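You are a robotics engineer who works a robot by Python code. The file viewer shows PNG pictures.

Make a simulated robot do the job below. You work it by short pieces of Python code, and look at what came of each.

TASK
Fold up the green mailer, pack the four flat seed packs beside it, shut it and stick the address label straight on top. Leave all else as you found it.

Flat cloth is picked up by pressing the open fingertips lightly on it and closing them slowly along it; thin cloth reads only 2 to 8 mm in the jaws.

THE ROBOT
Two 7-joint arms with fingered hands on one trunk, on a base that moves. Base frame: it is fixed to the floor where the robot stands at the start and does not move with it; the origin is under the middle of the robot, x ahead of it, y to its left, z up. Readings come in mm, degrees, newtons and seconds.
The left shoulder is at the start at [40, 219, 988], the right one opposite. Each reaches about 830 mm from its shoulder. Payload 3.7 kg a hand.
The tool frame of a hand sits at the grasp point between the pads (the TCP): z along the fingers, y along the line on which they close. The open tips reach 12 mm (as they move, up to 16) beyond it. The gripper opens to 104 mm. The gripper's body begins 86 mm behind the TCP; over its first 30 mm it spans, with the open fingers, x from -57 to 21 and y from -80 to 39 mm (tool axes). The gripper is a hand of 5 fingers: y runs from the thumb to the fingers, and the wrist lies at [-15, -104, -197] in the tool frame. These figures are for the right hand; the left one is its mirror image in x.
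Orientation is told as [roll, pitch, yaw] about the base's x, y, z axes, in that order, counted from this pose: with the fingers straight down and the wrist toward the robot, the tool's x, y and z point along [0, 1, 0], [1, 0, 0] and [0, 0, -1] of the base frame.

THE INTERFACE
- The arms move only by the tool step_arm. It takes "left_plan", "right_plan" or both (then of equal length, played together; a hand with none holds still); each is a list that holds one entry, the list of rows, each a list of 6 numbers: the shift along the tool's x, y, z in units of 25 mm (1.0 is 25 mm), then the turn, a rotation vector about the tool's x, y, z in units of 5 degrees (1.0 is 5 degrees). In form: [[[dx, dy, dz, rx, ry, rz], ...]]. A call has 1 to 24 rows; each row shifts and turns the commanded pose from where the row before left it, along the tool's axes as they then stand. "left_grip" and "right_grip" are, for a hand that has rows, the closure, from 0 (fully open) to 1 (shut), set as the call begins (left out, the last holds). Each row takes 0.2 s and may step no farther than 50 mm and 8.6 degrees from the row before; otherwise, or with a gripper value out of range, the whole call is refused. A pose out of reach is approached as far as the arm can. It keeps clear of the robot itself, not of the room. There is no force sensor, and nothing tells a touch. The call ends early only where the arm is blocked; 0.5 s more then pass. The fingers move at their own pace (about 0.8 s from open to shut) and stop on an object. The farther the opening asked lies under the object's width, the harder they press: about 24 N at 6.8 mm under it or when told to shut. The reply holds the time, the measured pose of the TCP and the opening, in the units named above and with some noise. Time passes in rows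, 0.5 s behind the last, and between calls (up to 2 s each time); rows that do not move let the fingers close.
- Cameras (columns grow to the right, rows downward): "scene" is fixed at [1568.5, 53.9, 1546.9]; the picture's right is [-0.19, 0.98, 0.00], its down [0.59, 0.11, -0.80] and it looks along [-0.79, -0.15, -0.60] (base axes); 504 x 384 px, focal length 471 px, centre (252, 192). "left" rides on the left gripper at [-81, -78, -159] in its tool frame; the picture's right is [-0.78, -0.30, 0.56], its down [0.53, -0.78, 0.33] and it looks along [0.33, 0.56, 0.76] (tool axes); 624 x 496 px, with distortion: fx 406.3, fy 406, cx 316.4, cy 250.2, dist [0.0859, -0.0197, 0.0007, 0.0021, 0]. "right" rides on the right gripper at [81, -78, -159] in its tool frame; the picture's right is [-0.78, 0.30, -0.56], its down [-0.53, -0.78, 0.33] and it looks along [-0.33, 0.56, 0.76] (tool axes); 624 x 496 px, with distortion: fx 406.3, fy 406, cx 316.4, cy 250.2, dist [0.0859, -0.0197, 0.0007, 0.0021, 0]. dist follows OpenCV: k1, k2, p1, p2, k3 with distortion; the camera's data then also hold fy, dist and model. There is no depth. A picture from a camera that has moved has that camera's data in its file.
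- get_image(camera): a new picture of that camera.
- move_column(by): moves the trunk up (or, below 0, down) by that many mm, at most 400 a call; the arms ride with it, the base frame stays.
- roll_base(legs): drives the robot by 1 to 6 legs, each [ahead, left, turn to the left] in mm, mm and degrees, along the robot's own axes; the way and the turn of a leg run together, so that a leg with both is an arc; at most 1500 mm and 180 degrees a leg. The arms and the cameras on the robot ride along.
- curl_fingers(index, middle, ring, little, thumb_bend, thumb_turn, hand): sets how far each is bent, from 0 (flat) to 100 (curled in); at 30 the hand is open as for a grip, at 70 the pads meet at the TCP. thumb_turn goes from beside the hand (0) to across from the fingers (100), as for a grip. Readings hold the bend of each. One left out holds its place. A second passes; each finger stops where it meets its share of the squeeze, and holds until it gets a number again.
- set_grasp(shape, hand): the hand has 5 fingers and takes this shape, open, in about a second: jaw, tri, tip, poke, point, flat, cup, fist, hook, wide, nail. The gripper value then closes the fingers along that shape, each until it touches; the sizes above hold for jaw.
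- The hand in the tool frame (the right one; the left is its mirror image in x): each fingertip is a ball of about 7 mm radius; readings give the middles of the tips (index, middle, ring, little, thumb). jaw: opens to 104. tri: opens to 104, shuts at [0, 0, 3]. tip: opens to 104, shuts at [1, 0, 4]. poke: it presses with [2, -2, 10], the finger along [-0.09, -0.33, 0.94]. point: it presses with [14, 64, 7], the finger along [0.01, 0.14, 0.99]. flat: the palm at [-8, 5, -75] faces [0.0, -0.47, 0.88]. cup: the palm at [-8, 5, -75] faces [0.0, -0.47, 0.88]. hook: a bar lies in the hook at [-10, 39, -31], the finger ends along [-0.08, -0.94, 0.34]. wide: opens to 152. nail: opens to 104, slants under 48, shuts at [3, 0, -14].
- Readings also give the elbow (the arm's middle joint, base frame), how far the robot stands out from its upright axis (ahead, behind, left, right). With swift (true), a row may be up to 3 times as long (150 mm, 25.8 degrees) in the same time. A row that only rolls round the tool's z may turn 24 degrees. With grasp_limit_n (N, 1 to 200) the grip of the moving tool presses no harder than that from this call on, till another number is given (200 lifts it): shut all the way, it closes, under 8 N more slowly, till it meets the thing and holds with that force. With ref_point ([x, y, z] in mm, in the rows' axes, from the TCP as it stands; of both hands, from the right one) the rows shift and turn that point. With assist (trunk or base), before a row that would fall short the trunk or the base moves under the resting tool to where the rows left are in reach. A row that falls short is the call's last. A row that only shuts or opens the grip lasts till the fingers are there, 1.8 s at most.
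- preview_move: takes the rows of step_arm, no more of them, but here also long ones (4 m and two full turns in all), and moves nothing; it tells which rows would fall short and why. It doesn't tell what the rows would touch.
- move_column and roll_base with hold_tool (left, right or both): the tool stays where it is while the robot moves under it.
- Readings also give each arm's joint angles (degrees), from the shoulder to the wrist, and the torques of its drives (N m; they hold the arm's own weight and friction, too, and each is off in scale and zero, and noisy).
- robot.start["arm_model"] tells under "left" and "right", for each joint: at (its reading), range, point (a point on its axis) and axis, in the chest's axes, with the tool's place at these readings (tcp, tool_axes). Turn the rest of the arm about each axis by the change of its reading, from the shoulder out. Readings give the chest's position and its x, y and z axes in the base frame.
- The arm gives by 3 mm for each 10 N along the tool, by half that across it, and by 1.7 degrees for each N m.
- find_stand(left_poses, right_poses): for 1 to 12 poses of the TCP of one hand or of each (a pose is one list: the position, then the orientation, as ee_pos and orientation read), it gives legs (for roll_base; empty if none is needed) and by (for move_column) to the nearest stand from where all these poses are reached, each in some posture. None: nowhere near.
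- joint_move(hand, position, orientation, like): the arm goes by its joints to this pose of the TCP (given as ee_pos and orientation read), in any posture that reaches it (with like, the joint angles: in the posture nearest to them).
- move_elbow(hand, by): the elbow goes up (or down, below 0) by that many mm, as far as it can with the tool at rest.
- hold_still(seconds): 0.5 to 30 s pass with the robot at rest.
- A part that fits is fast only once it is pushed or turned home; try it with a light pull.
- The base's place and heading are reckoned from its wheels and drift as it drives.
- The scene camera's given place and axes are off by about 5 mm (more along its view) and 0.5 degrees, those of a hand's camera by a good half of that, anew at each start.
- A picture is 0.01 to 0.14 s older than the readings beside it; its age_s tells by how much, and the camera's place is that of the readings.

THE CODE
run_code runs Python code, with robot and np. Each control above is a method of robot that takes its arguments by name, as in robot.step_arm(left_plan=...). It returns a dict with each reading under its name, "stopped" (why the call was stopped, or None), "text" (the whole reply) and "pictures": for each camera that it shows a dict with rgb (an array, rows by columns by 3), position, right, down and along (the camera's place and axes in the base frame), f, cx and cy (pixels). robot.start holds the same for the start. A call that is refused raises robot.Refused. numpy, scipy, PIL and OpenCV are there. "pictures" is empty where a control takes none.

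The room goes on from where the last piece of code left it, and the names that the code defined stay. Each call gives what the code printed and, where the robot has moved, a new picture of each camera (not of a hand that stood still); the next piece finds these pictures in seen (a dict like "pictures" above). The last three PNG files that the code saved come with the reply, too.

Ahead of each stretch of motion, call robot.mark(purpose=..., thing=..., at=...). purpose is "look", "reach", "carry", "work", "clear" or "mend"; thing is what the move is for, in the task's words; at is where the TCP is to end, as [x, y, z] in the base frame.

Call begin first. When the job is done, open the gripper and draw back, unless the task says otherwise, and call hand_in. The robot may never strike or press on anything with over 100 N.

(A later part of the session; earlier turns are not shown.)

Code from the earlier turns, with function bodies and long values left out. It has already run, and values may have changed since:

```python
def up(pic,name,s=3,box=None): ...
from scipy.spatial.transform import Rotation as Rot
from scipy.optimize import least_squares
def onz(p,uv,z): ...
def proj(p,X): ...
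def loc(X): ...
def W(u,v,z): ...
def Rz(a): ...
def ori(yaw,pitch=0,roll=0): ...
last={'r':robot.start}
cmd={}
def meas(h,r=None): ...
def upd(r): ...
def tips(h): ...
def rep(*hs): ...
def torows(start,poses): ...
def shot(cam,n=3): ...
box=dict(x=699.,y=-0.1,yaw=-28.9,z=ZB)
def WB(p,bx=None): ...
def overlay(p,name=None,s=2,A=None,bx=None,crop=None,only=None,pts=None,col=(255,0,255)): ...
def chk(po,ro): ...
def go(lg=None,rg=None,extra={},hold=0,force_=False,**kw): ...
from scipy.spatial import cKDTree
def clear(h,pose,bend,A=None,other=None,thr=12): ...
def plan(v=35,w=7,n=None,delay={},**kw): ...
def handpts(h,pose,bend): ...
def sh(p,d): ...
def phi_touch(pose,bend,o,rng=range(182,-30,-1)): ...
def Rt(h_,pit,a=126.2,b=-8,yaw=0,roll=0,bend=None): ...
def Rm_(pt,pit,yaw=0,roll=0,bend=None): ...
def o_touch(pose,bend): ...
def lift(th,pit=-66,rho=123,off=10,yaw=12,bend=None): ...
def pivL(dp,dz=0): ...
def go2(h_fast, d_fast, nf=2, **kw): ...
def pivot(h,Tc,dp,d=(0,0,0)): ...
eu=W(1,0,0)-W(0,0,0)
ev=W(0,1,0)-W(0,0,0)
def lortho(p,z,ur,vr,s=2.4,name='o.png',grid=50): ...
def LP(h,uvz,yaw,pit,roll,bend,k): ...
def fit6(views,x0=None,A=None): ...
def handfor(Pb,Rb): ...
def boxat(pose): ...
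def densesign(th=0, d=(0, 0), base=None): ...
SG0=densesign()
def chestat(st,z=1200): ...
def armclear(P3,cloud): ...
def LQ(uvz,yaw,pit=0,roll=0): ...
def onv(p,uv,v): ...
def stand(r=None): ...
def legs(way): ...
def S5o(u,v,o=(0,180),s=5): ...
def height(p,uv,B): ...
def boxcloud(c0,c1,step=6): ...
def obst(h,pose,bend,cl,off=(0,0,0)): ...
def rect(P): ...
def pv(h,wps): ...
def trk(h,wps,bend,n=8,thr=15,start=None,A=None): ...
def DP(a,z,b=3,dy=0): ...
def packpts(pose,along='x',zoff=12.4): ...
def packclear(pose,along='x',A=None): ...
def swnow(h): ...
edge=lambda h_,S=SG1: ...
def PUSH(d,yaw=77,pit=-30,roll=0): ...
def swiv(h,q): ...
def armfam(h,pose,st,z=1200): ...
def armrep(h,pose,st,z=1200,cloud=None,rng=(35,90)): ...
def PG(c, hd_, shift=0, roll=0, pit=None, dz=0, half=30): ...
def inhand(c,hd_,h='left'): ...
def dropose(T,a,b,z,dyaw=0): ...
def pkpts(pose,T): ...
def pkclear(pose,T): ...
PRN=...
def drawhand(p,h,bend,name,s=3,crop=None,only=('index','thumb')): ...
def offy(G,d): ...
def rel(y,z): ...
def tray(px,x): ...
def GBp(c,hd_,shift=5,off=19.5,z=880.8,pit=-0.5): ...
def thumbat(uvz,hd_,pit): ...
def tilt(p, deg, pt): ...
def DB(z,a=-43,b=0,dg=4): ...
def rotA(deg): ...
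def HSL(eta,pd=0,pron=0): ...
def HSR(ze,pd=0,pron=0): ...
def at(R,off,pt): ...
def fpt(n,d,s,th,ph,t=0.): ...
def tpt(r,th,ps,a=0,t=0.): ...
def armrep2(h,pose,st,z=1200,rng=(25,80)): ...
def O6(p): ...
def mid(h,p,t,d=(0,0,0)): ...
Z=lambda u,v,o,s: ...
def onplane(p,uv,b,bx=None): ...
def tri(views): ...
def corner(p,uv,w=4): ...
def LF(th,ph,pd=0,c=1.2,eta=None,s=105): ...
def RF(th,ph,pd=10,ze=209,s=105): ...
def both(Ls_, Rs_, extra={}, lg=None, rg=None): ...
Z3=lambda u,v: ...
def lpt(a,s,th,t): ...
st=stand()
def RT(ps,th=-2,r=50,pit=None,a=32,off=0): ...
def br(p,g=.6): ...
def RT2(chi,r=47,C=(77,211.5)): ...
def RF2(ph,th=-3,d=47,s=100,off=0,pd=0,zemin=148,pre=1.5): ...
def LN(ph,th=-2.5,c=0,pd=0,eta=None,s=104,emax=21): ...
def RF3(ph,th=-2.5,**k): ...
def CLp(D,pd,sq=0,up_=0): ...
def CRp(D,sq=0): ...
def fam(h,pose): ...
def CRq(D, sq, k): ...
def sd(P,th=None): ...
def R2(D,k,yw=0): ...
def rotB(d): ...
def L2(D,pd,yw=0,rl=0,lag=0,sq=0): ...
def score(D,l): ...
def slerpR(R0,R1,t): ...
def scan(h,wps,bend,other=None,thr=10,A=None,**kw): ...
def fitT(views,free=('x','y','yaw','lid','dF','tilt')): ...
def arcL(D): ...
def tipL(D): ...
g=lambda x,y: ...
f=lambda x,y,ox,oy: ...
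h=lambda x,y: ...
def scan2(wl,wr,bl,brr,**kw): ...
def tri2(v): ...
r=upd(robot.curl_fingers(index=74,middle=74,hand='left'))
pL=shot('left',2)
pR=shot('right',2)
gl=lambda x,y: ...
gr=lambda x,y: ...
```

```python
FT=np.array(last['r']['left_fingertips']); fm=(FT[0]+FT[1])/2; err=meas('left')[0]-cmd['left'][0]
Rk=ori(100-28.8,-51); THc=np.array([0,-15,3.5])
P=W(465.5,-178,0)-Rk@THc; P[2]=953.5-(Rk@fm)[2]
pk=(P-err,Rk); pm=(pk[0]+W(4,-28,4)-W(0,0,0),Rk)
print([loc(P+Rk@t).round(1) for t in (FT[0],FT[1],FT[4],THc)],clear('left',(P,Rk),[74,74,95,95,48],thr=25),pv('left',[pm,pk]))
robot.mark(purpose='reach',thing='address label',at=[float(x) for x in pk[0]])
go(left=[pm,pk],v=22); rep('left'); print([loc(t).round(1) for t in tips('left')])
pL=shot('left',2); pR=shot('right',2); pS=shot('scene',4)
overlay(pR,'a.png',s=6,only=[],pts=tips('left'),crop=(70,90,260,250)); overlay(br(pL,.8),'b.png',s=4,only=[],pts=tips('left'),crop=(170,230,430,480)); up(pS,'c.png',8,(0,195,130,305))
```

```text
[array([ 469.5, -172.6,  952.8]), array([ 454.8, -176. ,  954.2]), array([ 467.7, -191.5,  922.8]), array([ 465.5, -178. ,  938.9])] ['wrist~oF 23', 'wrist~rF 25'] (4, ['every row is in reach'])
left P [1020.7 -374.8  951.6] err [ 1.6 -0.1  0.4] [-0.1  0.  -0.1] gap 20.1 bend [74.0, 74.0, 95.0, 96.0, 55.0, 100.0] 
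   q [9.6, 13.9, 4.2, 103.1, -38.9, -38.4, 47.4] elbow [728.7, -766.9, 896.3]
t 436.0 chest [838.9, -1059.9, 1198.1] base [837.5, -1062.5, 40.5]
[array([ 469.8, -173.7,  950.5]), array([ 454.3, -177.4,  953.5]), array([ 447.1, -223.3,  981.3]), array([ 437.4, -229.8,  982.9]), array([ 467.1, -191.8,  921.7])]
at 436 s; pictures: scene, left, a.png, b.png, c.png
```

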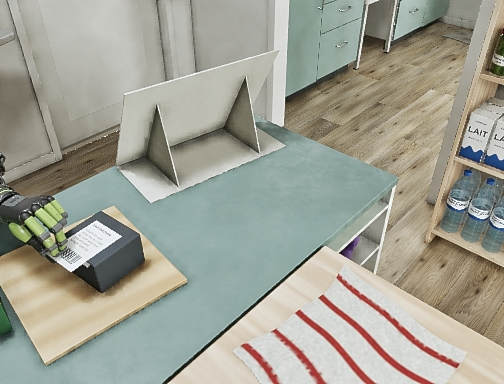

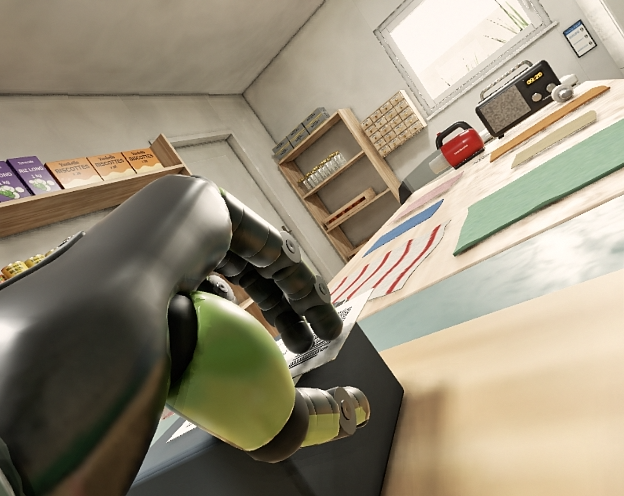

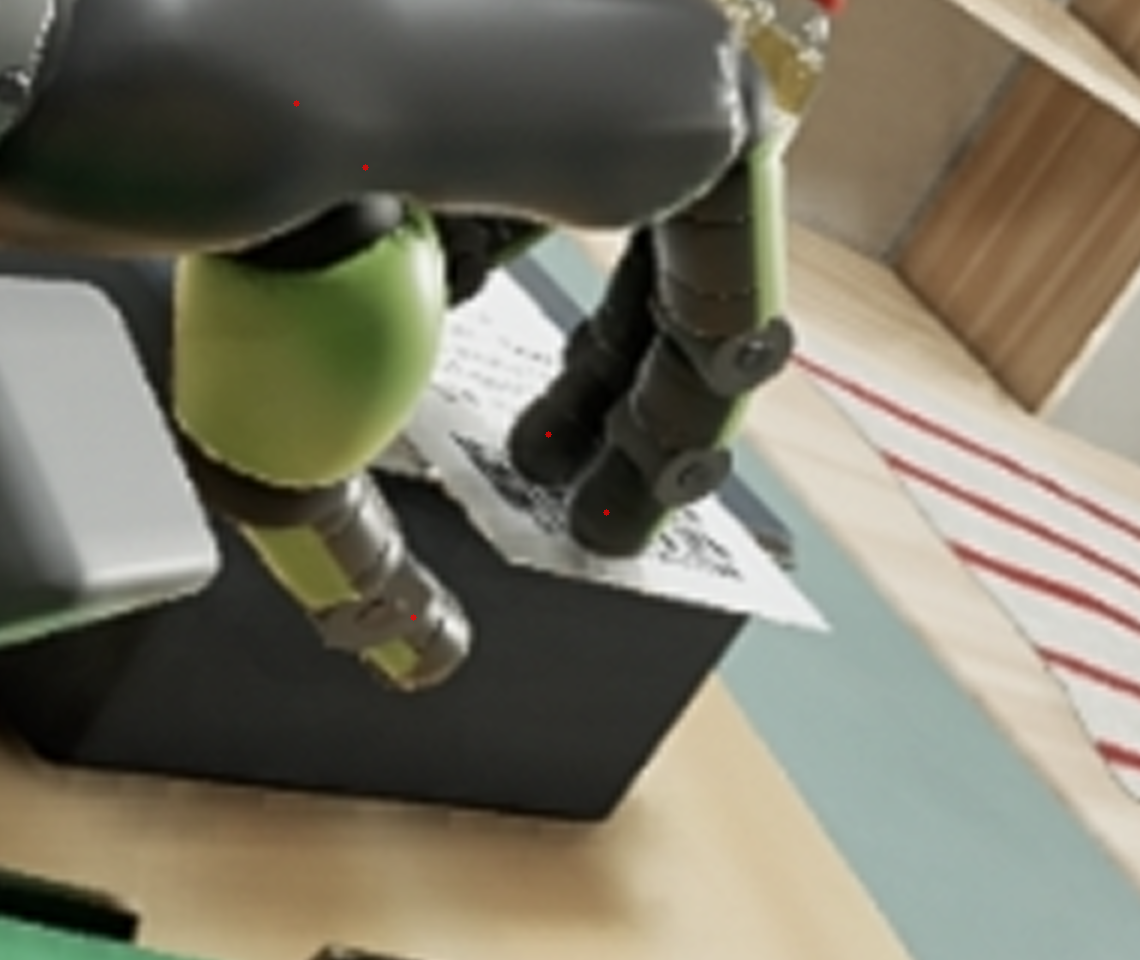

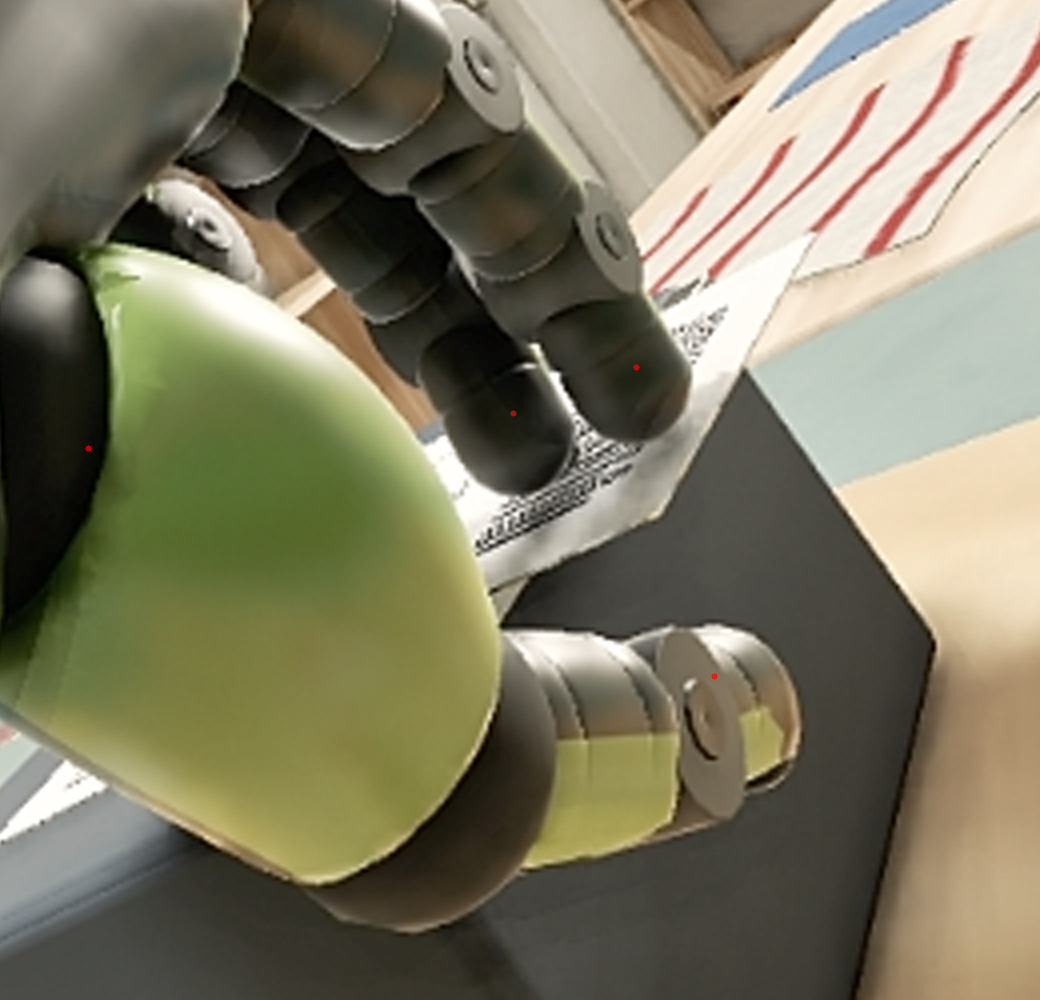

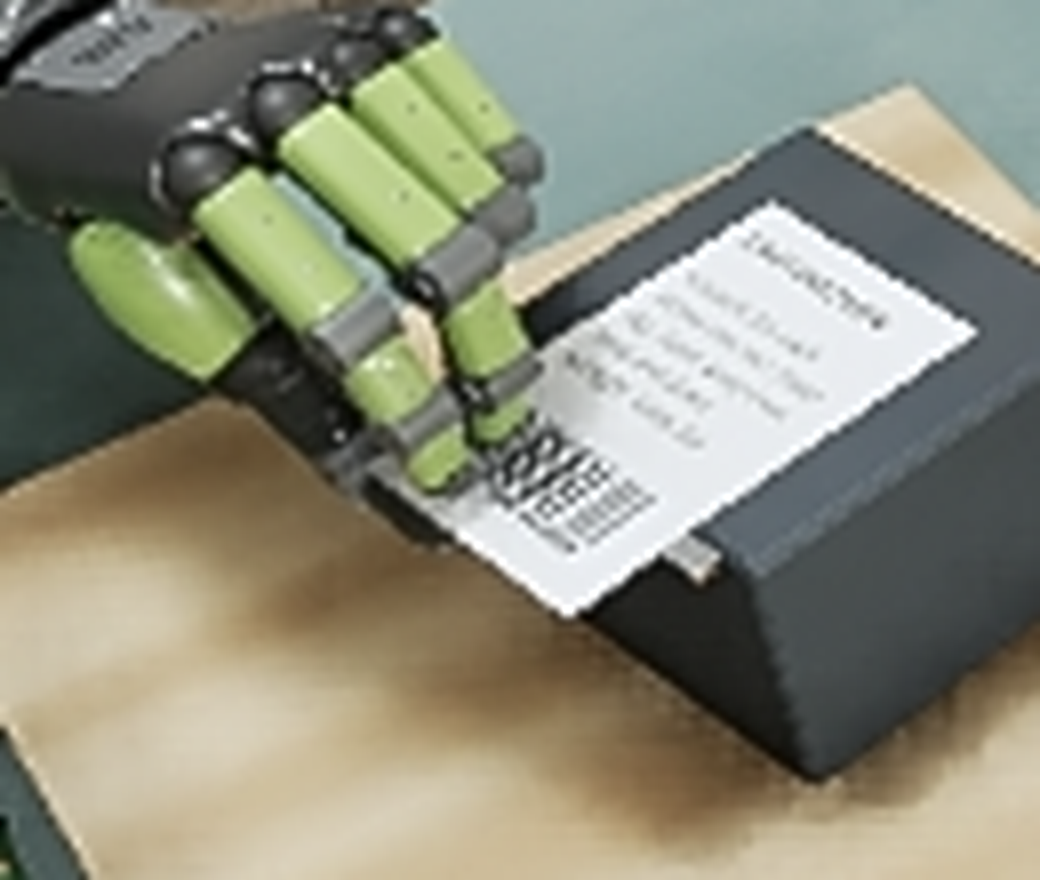

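```python
r=upd(robot.curl_fingers(thumb_bend=70,hand='left')); print(r.get('stopped'),r['left_bend'],r['left_fingertips'],r['left_finger_gap']); rep('left'); print([loc(t).round(1) for t in tips('left')])
pL=shot('left',2); pR=shot('right',2); pS=shot('scene',4)
overlay(pR,'a.png',s=6,only=[],pts=tips('left'),crop=(70,90,260,250)); overlay(br(pL,.8),'b.png',s=4,only=[],pts=tips('left'),crop=(150,230,430,480)); up(pS,'c.png',8,(0,195,130,305))
```

```text
None [73.0, 73.0, 95.0, 96.0, 70.0, 100.0] [[-4.9, -0.3, -1.0], [8.7, 0.1, -2.6], [25.3, -7.2, -56.0], [36.0, -9.0, -60.7], [-1.5, -9.8, 3.6]] 0.0
left P [1020.5 -375.1  952.2] err [ 1.4 -0.4  1. ] [-0.  -0.1 -0.4] gap 0.0 bend [73.0, 73.0, 95.0, 96.0, 70.0, 100.0] 
   q [9.5, 13.9, 4.1, 103.2, -38.8, -38.4, 47.2] elbow [728.7, -766.9, 896.3]
t 437.2 chest [836.9, -1060.3, 1198.4] base [837.5, -1062.5, 40.5]
[array([ 468.7, -172.1,  952.6]), array([ 455.5, -175.4,  953.9]), array([ 446.8, -223.6,  981.8]), array([ 437. , -230.1,  983.4]), array([ 465.8, -175. ,  942.3])]
at 437 s; pictures: scene, left, a.png, b.png, c.png
```

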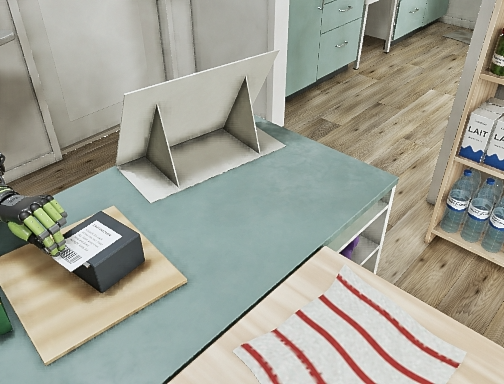

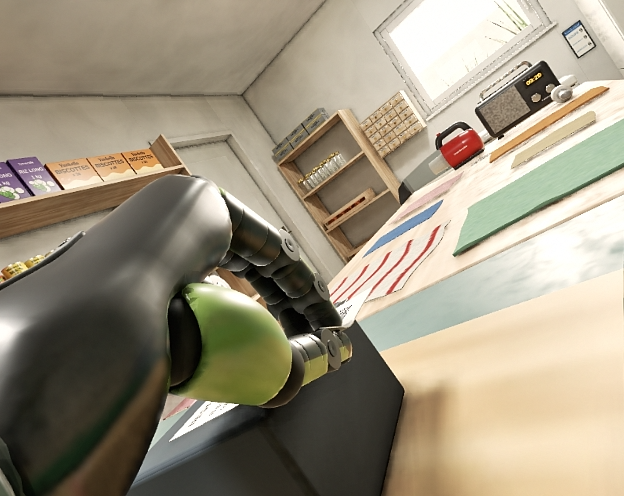

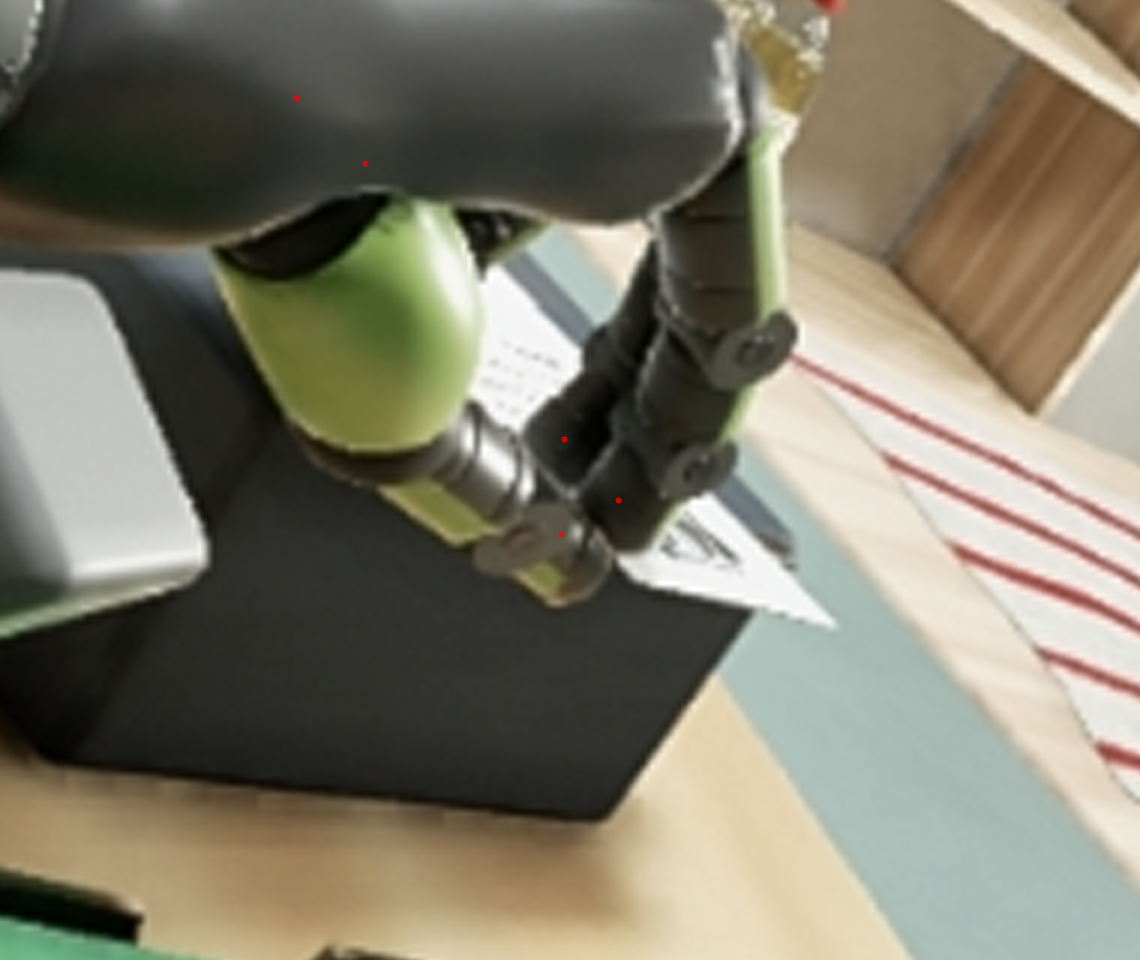

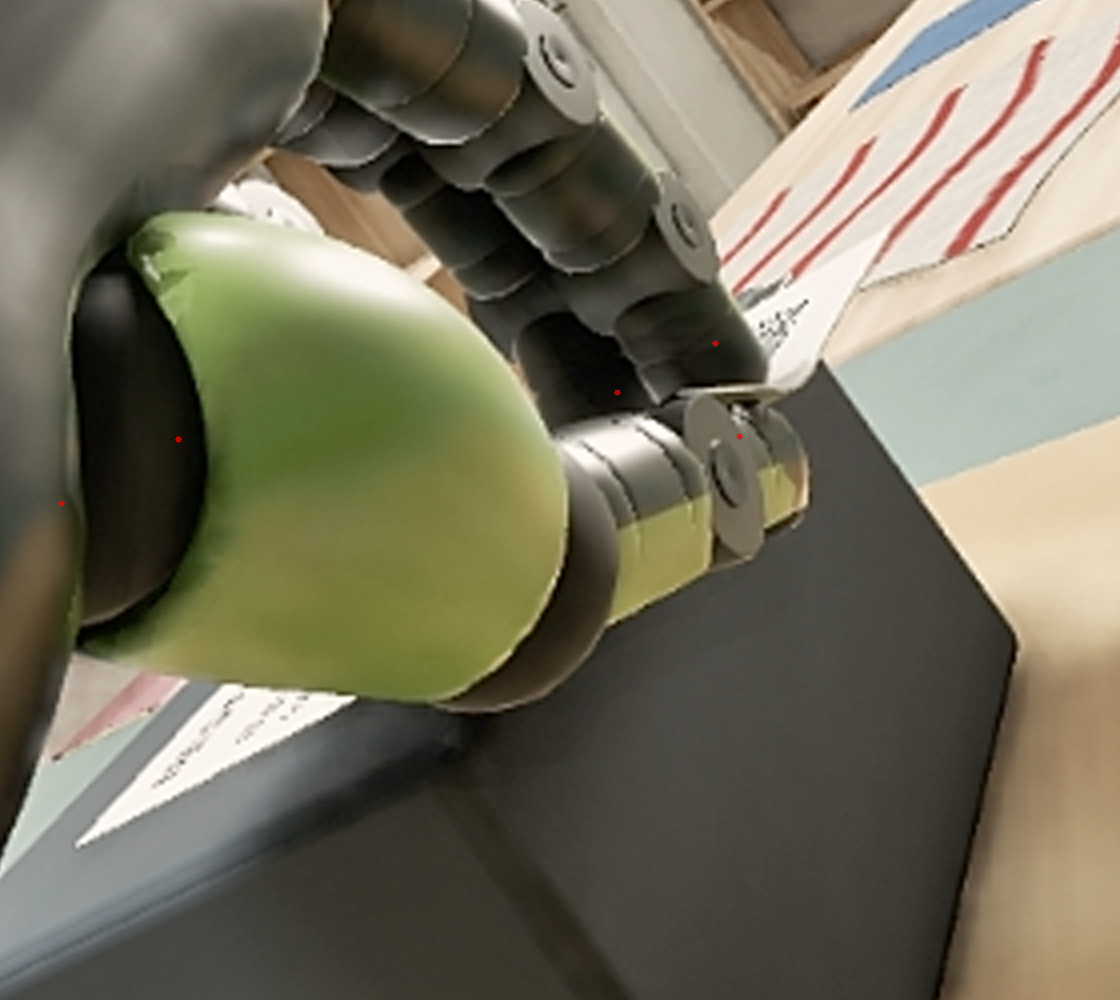

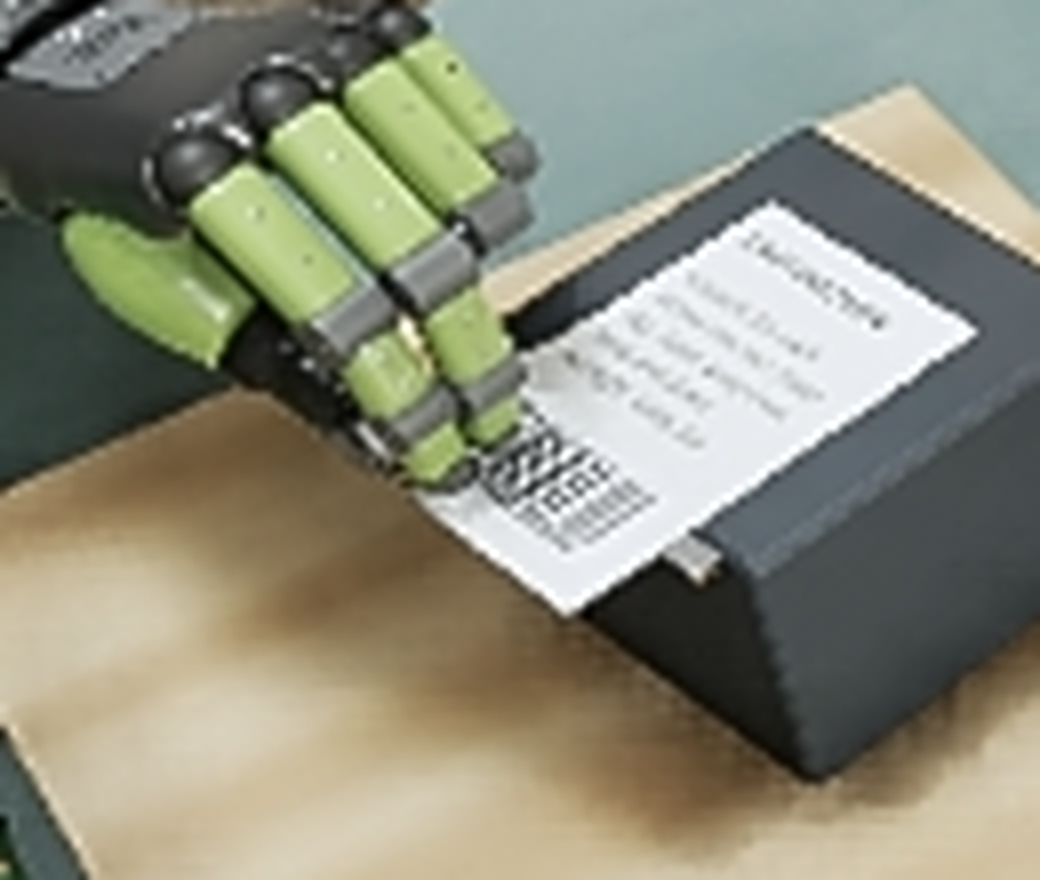

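```python
c0=cmd['left']; dl=lambda du,dv,dz,c=None:((c or c0)[0]+W(du,dv,dz)-W(0,0,0),(c or c0)[1])
Ls_=[dl(-.5,0,5),dl(-2,0,11),dl(-4.5,0,18),dl(-9,1,26),dl(-14,2,35)]
robot.mark(purpose='carry',thing='address label',at=[float(x) for x in Ls_[-1][0]])
ro=torows(cmd['left'],Ls_); r=upd(robot.step_arm(left_plan=[[list(map(float,x)) for x in ro]])); cmd['left']=Ls_[-1]
print(r.get('stopped'),r['left_bend'],r['left_fingertips'],r['left_finger_gap']); rep('left')
pL=shot('left',2); pR=shot('right',2); pS=shot('scene',4)
up(pR,'a.png',5,(40,40,280,250)); up(br(pL,.8),'b.png',3,(100,200,450,496)); up(pS,'c.png',7,(0,170,150,305))
```

```text
None [73.0, 74.0, 95.0, 96.0, 70.0, 100.0] [[-4.6, 0.9, 0.0], [11.4, 0.6, -3.2], [25.3, -7.2, -56.0], [36.0, -9.0, -60.7], [-0.3, -10.2, 4.0]] 0.0
left P [1008.1 -365.4  985.1] err [ 0.3  0.8 -1.1] [-0.  -0.1 -0.2] gap 0.0 bend [73.0, 74.0, 95.0, 96.0, 70.0, 100.0] 
   q [10.9, 18.5, 4.0, 107.2, -31.6, -43.6, 43.5] elbow [717.4, -742.2, 908.8]
t 438.7 chest [836.6, -1058.7, 1198.3] base [837.5, -1062.5, 40.5]
at 439 s; pictures: scene, left, a.png, b.png, c.png
```

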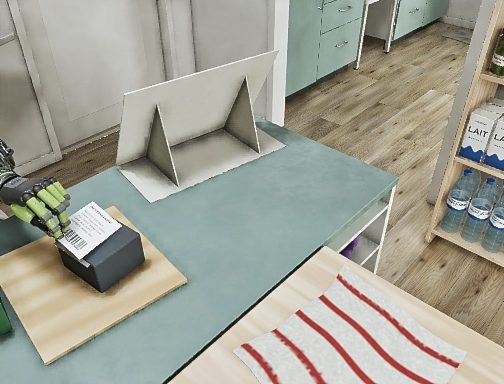

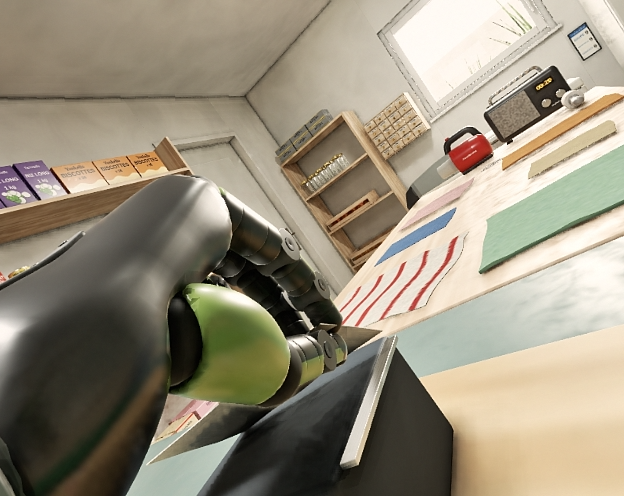

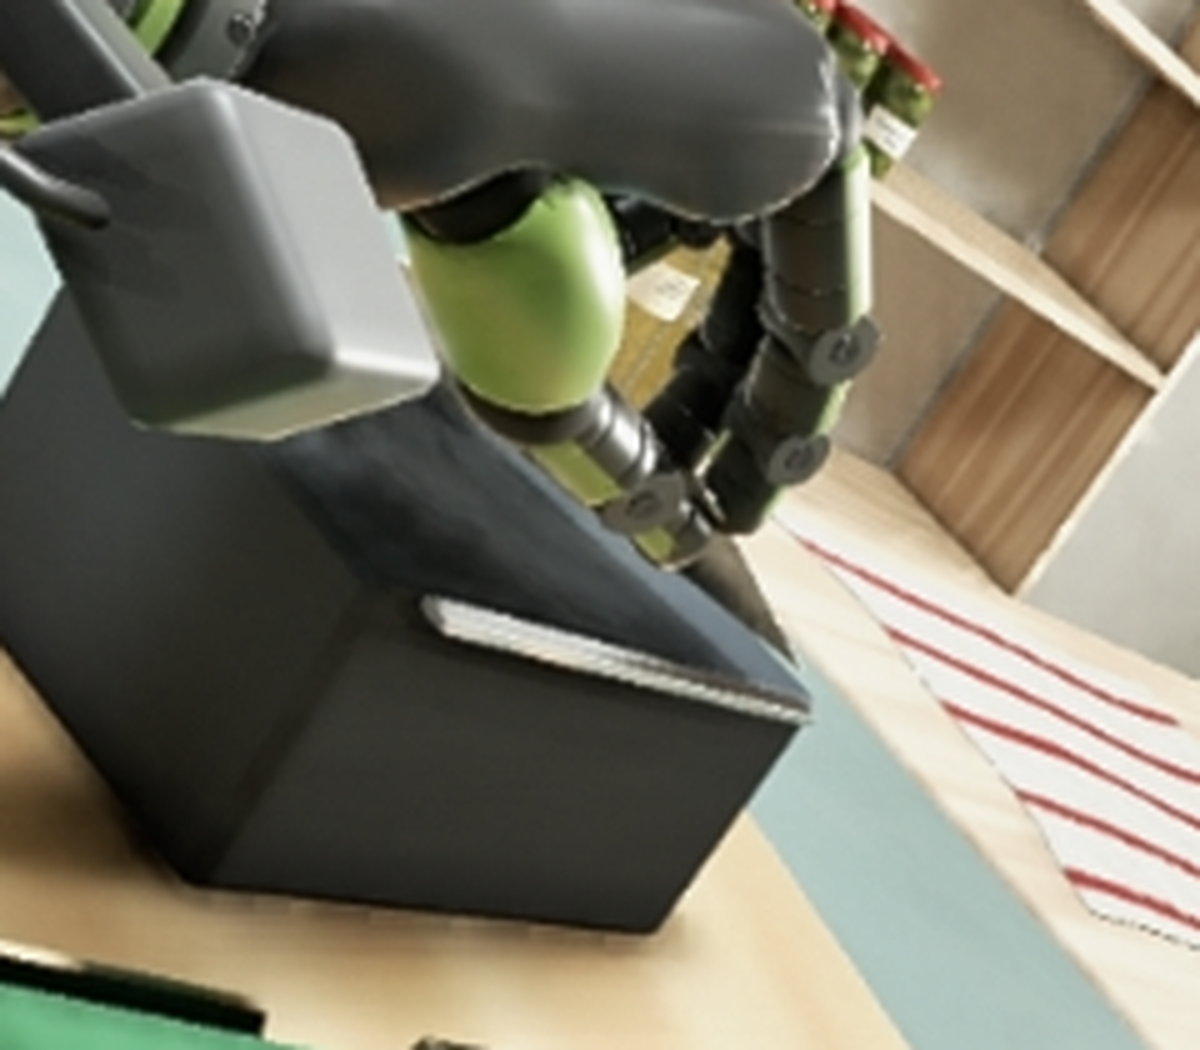

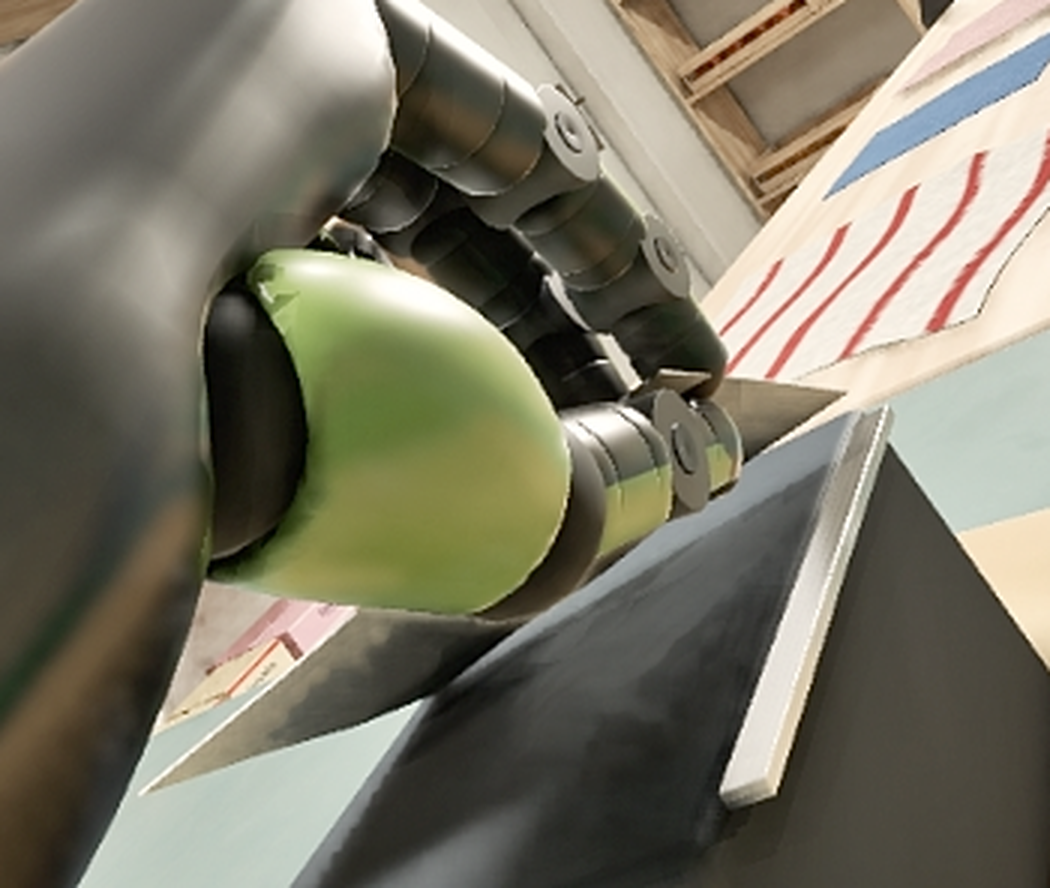

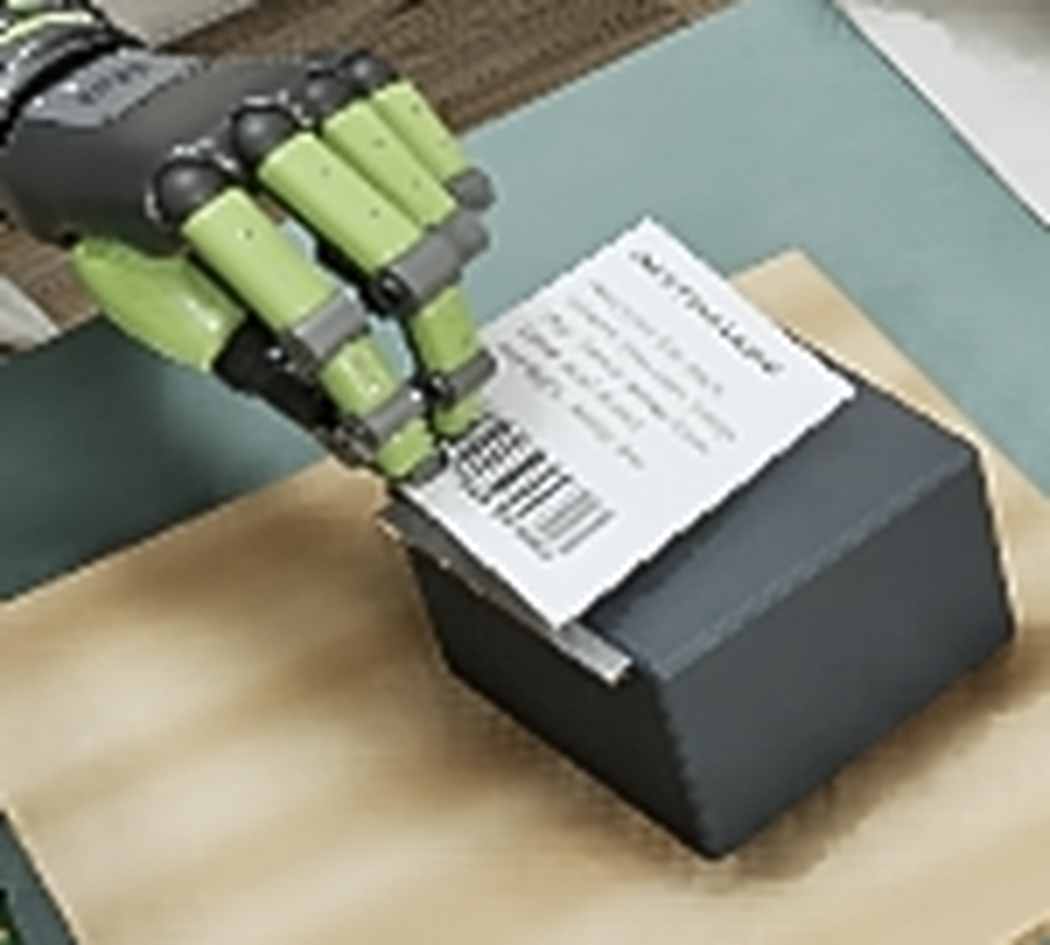

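```python
pS2=dict(pS); pS2['position']=np.array(pS['position'])+W(-18,20,0)-W(0,0,0)
gs=lambda x,y:(x/7-.5,y/7+170-.5); gl=lambda x,y:(x/3+100-.5,y/3+200-.5); gr=lambda x,y:(x/5+40-.5,y/5+40-.5)
print('rear near',tri2([(pS2,gs(648,217)),(pL,gl(140,795))]))
print('front far',tri2([(pS2,gs(556,627)),(pL,gl(848,392))]),tri2([(pS2,gs(556,627)),(pL,gl(848,392)),(pR,gr(800,672))]))
LC=np.array([[57,-38,0],[57,38,0],[-57,38,0],[-57,-38,0.]])  # front near, front far, rear far, rear near
obs=[(pS2,3,gs(648,217)),(pS2,2,gs(856,391)),(pS2,1,gs(556,627)),(pL,3,gl(140,795)),(pL,1,gl(848,392)),(pR,1,gr(800,672))]
Rl0=np.c_[eu,ev,[0,0,1.]]
def lab(x): return W(*x[:3])+LC@(Rl0@Rot.from_euler('xyz',x[3:],degrees=True).as_matrix()).T
s=least_squares(lambda x:np.concatenate([proj(p,lab(x))[i]-u for p,i,u in obs]),[400,-155,970,-20,0,2]); print(s.x.round(1),s.fun.round(1))
X=lab(s.x); print([loc(x).round(1) for x in X]); P,R=meas('left'); LT=(X-P)@R; print(LT.round(1)); print([loc(t).round(1) for t in tips('left')])
overlay(br(pL,.8),'a.png',s=2.5,only=[],pts=np.vstack([np.linspace(X[i],X[(i+1)%4],12) for i in range(4)]),crop=(100,200,450,496))
```

```text
rear near (array([ 350.4, -214.7,  977.3]), [[0.0, -0.3], [1.5, 0.3]])
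front far (array([ 450. , -122.6,  952.9]), [[0.3, -0.6], [2.1, 0.1]]) (array([ 450.4, -122. ,  952.8]), [[0.3, -0.3], [3.0, -0.4], [-0.6, -0.9]])
[ 400.2 -169.   965.6  -29.    -6.2   13.6] [-0.4 -0.5 -0.8 -0.4  0.4 -1.   0.9 -0.2  0.7  0.1 -1.3 -2.1]
[array([ 461.2, -188.5,  990.1]), array([ 449.4, -122.9,  953.4]), array([ 339.3, -149.6,  941.2]), array([ 351. , -215.1,  977.8])]
[[ -9.6  -9.4 -19.4]
 [ -9.1   4.   55.4]
 [104.   -9.9  57.2]
 [103.5 -23.3 -17.6]]
[array([ 452.6, -168.1,  985.8]), array([ 437.3, -173.5,  987.6]), array([ 431.4, -221.1, 1014.7]), array([ 421.7, -227.7, 1016.2]), array([ 449.1, -172.7,  974.7])]
at 439 s; pictures: a.png
```

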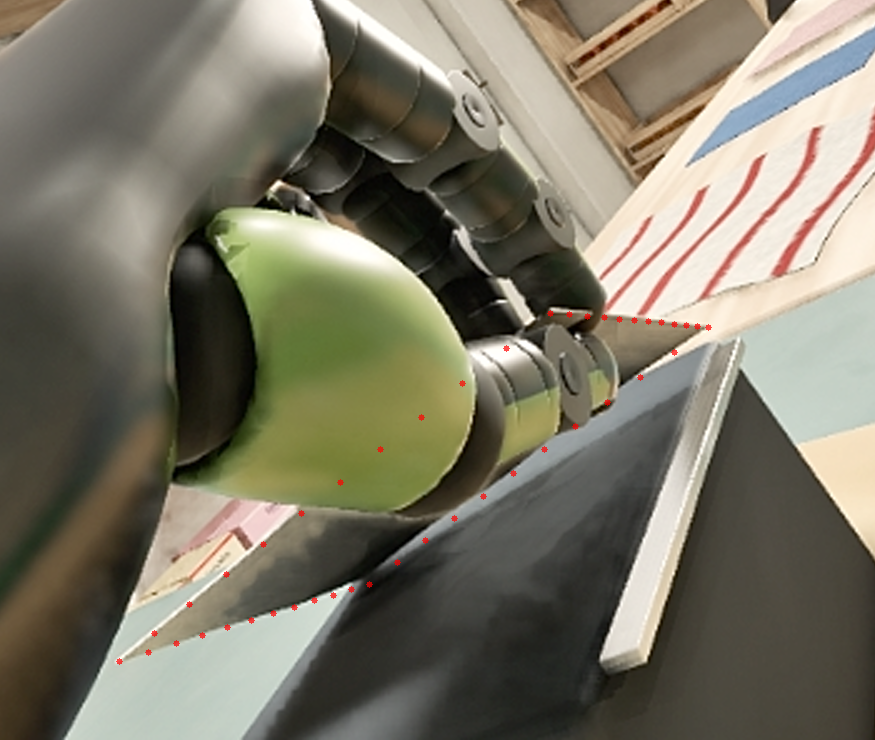

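```python
vR=[('o',-184.3,-74.5,(235.5,271.8)),('o',-184.3,74.5,(321.2,414)),('F',-11,-141.5,(124,247)),('F',11,-141.5,(91.8,238.6))]
def placepose(LT,tilt,dz,ctr=(0,2)):
    e1=LT[1]-LT[2]; e1/=np.linalg.norm(e1); e2=(LT[1]+LT[2]-LT[0]-LT[3]); e2-=e1*(e1@e2); e2/=np.linalg.norm(e2)
    t=np.radians(tilt); f1=np.array([1.,0,0]); f2=np.array([0,np.cos(t),-np.sin(t)])
    R=Rz(box['yaw'])@np.c_[f1,f2,np.cross(f1,f2)]@np.c_[e1,e2,np.cross(e1,e2)].T
    return at(R,(LT[1]+LT[2])/2,(ctr[0],ctr[1]+38,68.5+dz))
BH=[73,73,95,95,70]
for tilt in (24,27,30):
    p=placepose(LT,tilt,0); print(tilt,WB(p[0]),(Rz(box['yaw']).T@p[1]).round(2).tolist(),clear('left',p,BH,thr=15),obst('left',p,BH,PRN),armrep2('left',p,st),armrep('left',p,st,rng=(15,70)))
hov=placepose(LT,28,14); c0=cmd['left']
w1=dl(6,-6,26); w2=(W(545,-250,1025),slerpR(c0[1],hov[1],.5)); w3=(hov[0]+[0,0,22]+W(-8,10,0)-W(0,0,0),slerpR(c0[1],hov[1],.92))
po,ro=plan(left=[w1,w2,w3,hov])
G=np.array([LT[0]+(LT[1]-LT[0])*i+(LT[3]-LT[0])*j for i in np.linspace(0,1,5) for j in np.linspace(0,1,7)])
Xr,rr,_=handpts('right',cmd['right'],[70,70,70,44,66])
for p in po['left']:
    X=p[0]+G@p[1].T; print(loc(p[0]).round(0),clear('left',p,BH,None,(cmd['right'],[70]*5),15),obst('left',p,BH,PRN),obst('left',p,BH,SG0)[1],'label minz',X[:,2].min().round(),'to R',round((cKDTree(X).query(Xr)[0]-rr).min()))
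print(chk(po,ro))
```

```text
24 [48.3 -7.6 97.3] [[-0.99, 0.12, -0.02], [0.06, 0.56, 0.83], [0.11, 0.82, -0.56]] ['thumb2~lid 14'] ('wrist', 6) (27, 49, [31, 39, -21, 65, 136, -86, -96]) (27, 107)
27 [48.3 -6.  99.7] [[-0.99, 0.12, -0.02], [0.06, 0.6, 0.8], [0.11, 0.79, -0.6]] [] ('wrist', 18) (29, 50, [32, 40, -21, 68, 134, -85, -94]) (29, 107)
30 [ 48.3  -4.4 102.1] [[-0.99, 0.12, -0.02], [0.07, 0.64, 0.76], [0.1, 0.76, -0.64]] [] ('wrist', 31) (31, 51, [33, 41, -22, 70, 133, -83, -91]) (31, 108)
[ 452. -174. 1006.] [] ('thumb2', 46) 207 label minz 962.0 to R 239
[ 460. -182. 1015.] [] ('thumb2', 55) 206 label minz 971.0 to R 229
[ 470. -190. 1018.] [] ('thumb2', 58) 202 label minz 975.0 to R 219
[ 481. -198. 1020.] [] ('thumb2', 60) 189 label minz 978.0 to R 208
[ 492. -206. 1022.] [] ('thumb2', 64) 176 label minz 981.0 to R 197
[ 504. -214. 1023.] [] ('thumb2', 69) 164 label minz 983.0 to R 186
[ 515. -223. 1024.] [] ('thumb2', 77) 152 label minz 985.0 to R 171
[ 527. -232. 1025.] [] ('thumb2', 85) 141 label minz 986.0 to R 155
[ 537. -241. 1025.] [] ('thumb2', 94) 129 label minz 987.0 to R 138
[ 546. -251. 1025.] [] ('thumb2', 104) 119 label minz 988.0 to R 121
[ 554. -262. 1024.] [] ('little3', 110) 110 label minz 988.0 to R 105
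[ 563. -273. 1023.] [] ('little3', 113) 104 label minz 987.0 to R 90
[ 571. -284. 1020.] [] ('palm', 116) 102 label minz 985.0 to R 79
[ 580. -296. 1017.] [] ('wrist', 106) 103 label minz 983.0 to R 71
[ 588. -307. 1012.] [] ('wrist', 93) 108 label minz 979.0 to R 70
[ 595. -317. 1007.] [] ('wrist', 80) 117 label minz 974.0 to R 66
[ 602. -326. 1001.] [] ('wrist', 66) 130 label minz 968.0 to R 61
[ 608. -334.  987.] [] ('wrist', 46) 148 label minz 955.0 to R 64
[ 611. -337.  978.] [] ('wrist', 35) 159 label minz 946.0 to R 66
(19, ['every row is in reach'])
at 439 s; pictures: scene
```

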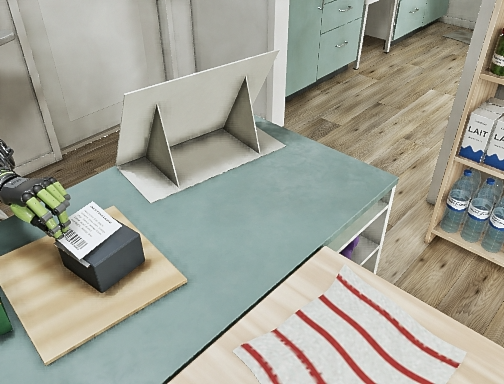

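```python
hov=placepose(LT,28,21); w3=(hov[0]+[0,0,17]+W(-8,10,0)-W(0,0,0),slerpR(c0[1],hov[1],.92))
robot.mark(purpose='carry',thing='address label',at=[float(x) for x in hov[0]])
r=go(left=[w1,w2,w3,hov]); print(r['left_bend'],r['left_fingertips']); rep('left'); print(loc(r['left_elbow']))
pL=shot('left',2); pR=shot('right',2)
X=meas('left')[0]+LT@meas('left')[1].T; E=np.vstack([np.linspace(X[i],X[(i+1)%4],8) for i in range(4)])
overlay(br(pL,.8),'a.png',s=2,only=['lid','oF','oN'],pts=E); overlay(br(pR,.8),'b.png',s=2,only=['lid','oF','oN'],pts=E)
```

```text
[74.0, 74.0, 95.0, 96.0, 70.0, 100.0] [[-6.0, -1.1, -1.1], [9.7, -1.1, -2.9], [25.3, -7.2, -56.0], [35.8, -8.0, -60.5], [1.3, -11.1, 3.8]]
left P [1069.3 -590.9  984.4] err [-0.4 -0.2 -0.4] [ 0.1 -0.1  0.1] gap 0.0 bend [74.0, 74.0, 95.0, 96.0, 70.0, 100.0] 
   q [52.1, 57.1, -63.0, 73.9, -15.5, 72.6, 72.6] elbow [671.8, -572.9, 1090.7]
t 443.1 chest [837.7, -1059.6, 1198.5] base [837.5, -1062.5, 40.5]
[ 253.4 -513.3 1090.7]
at 443 s; pictures: scene, left, a.png, b.png
```

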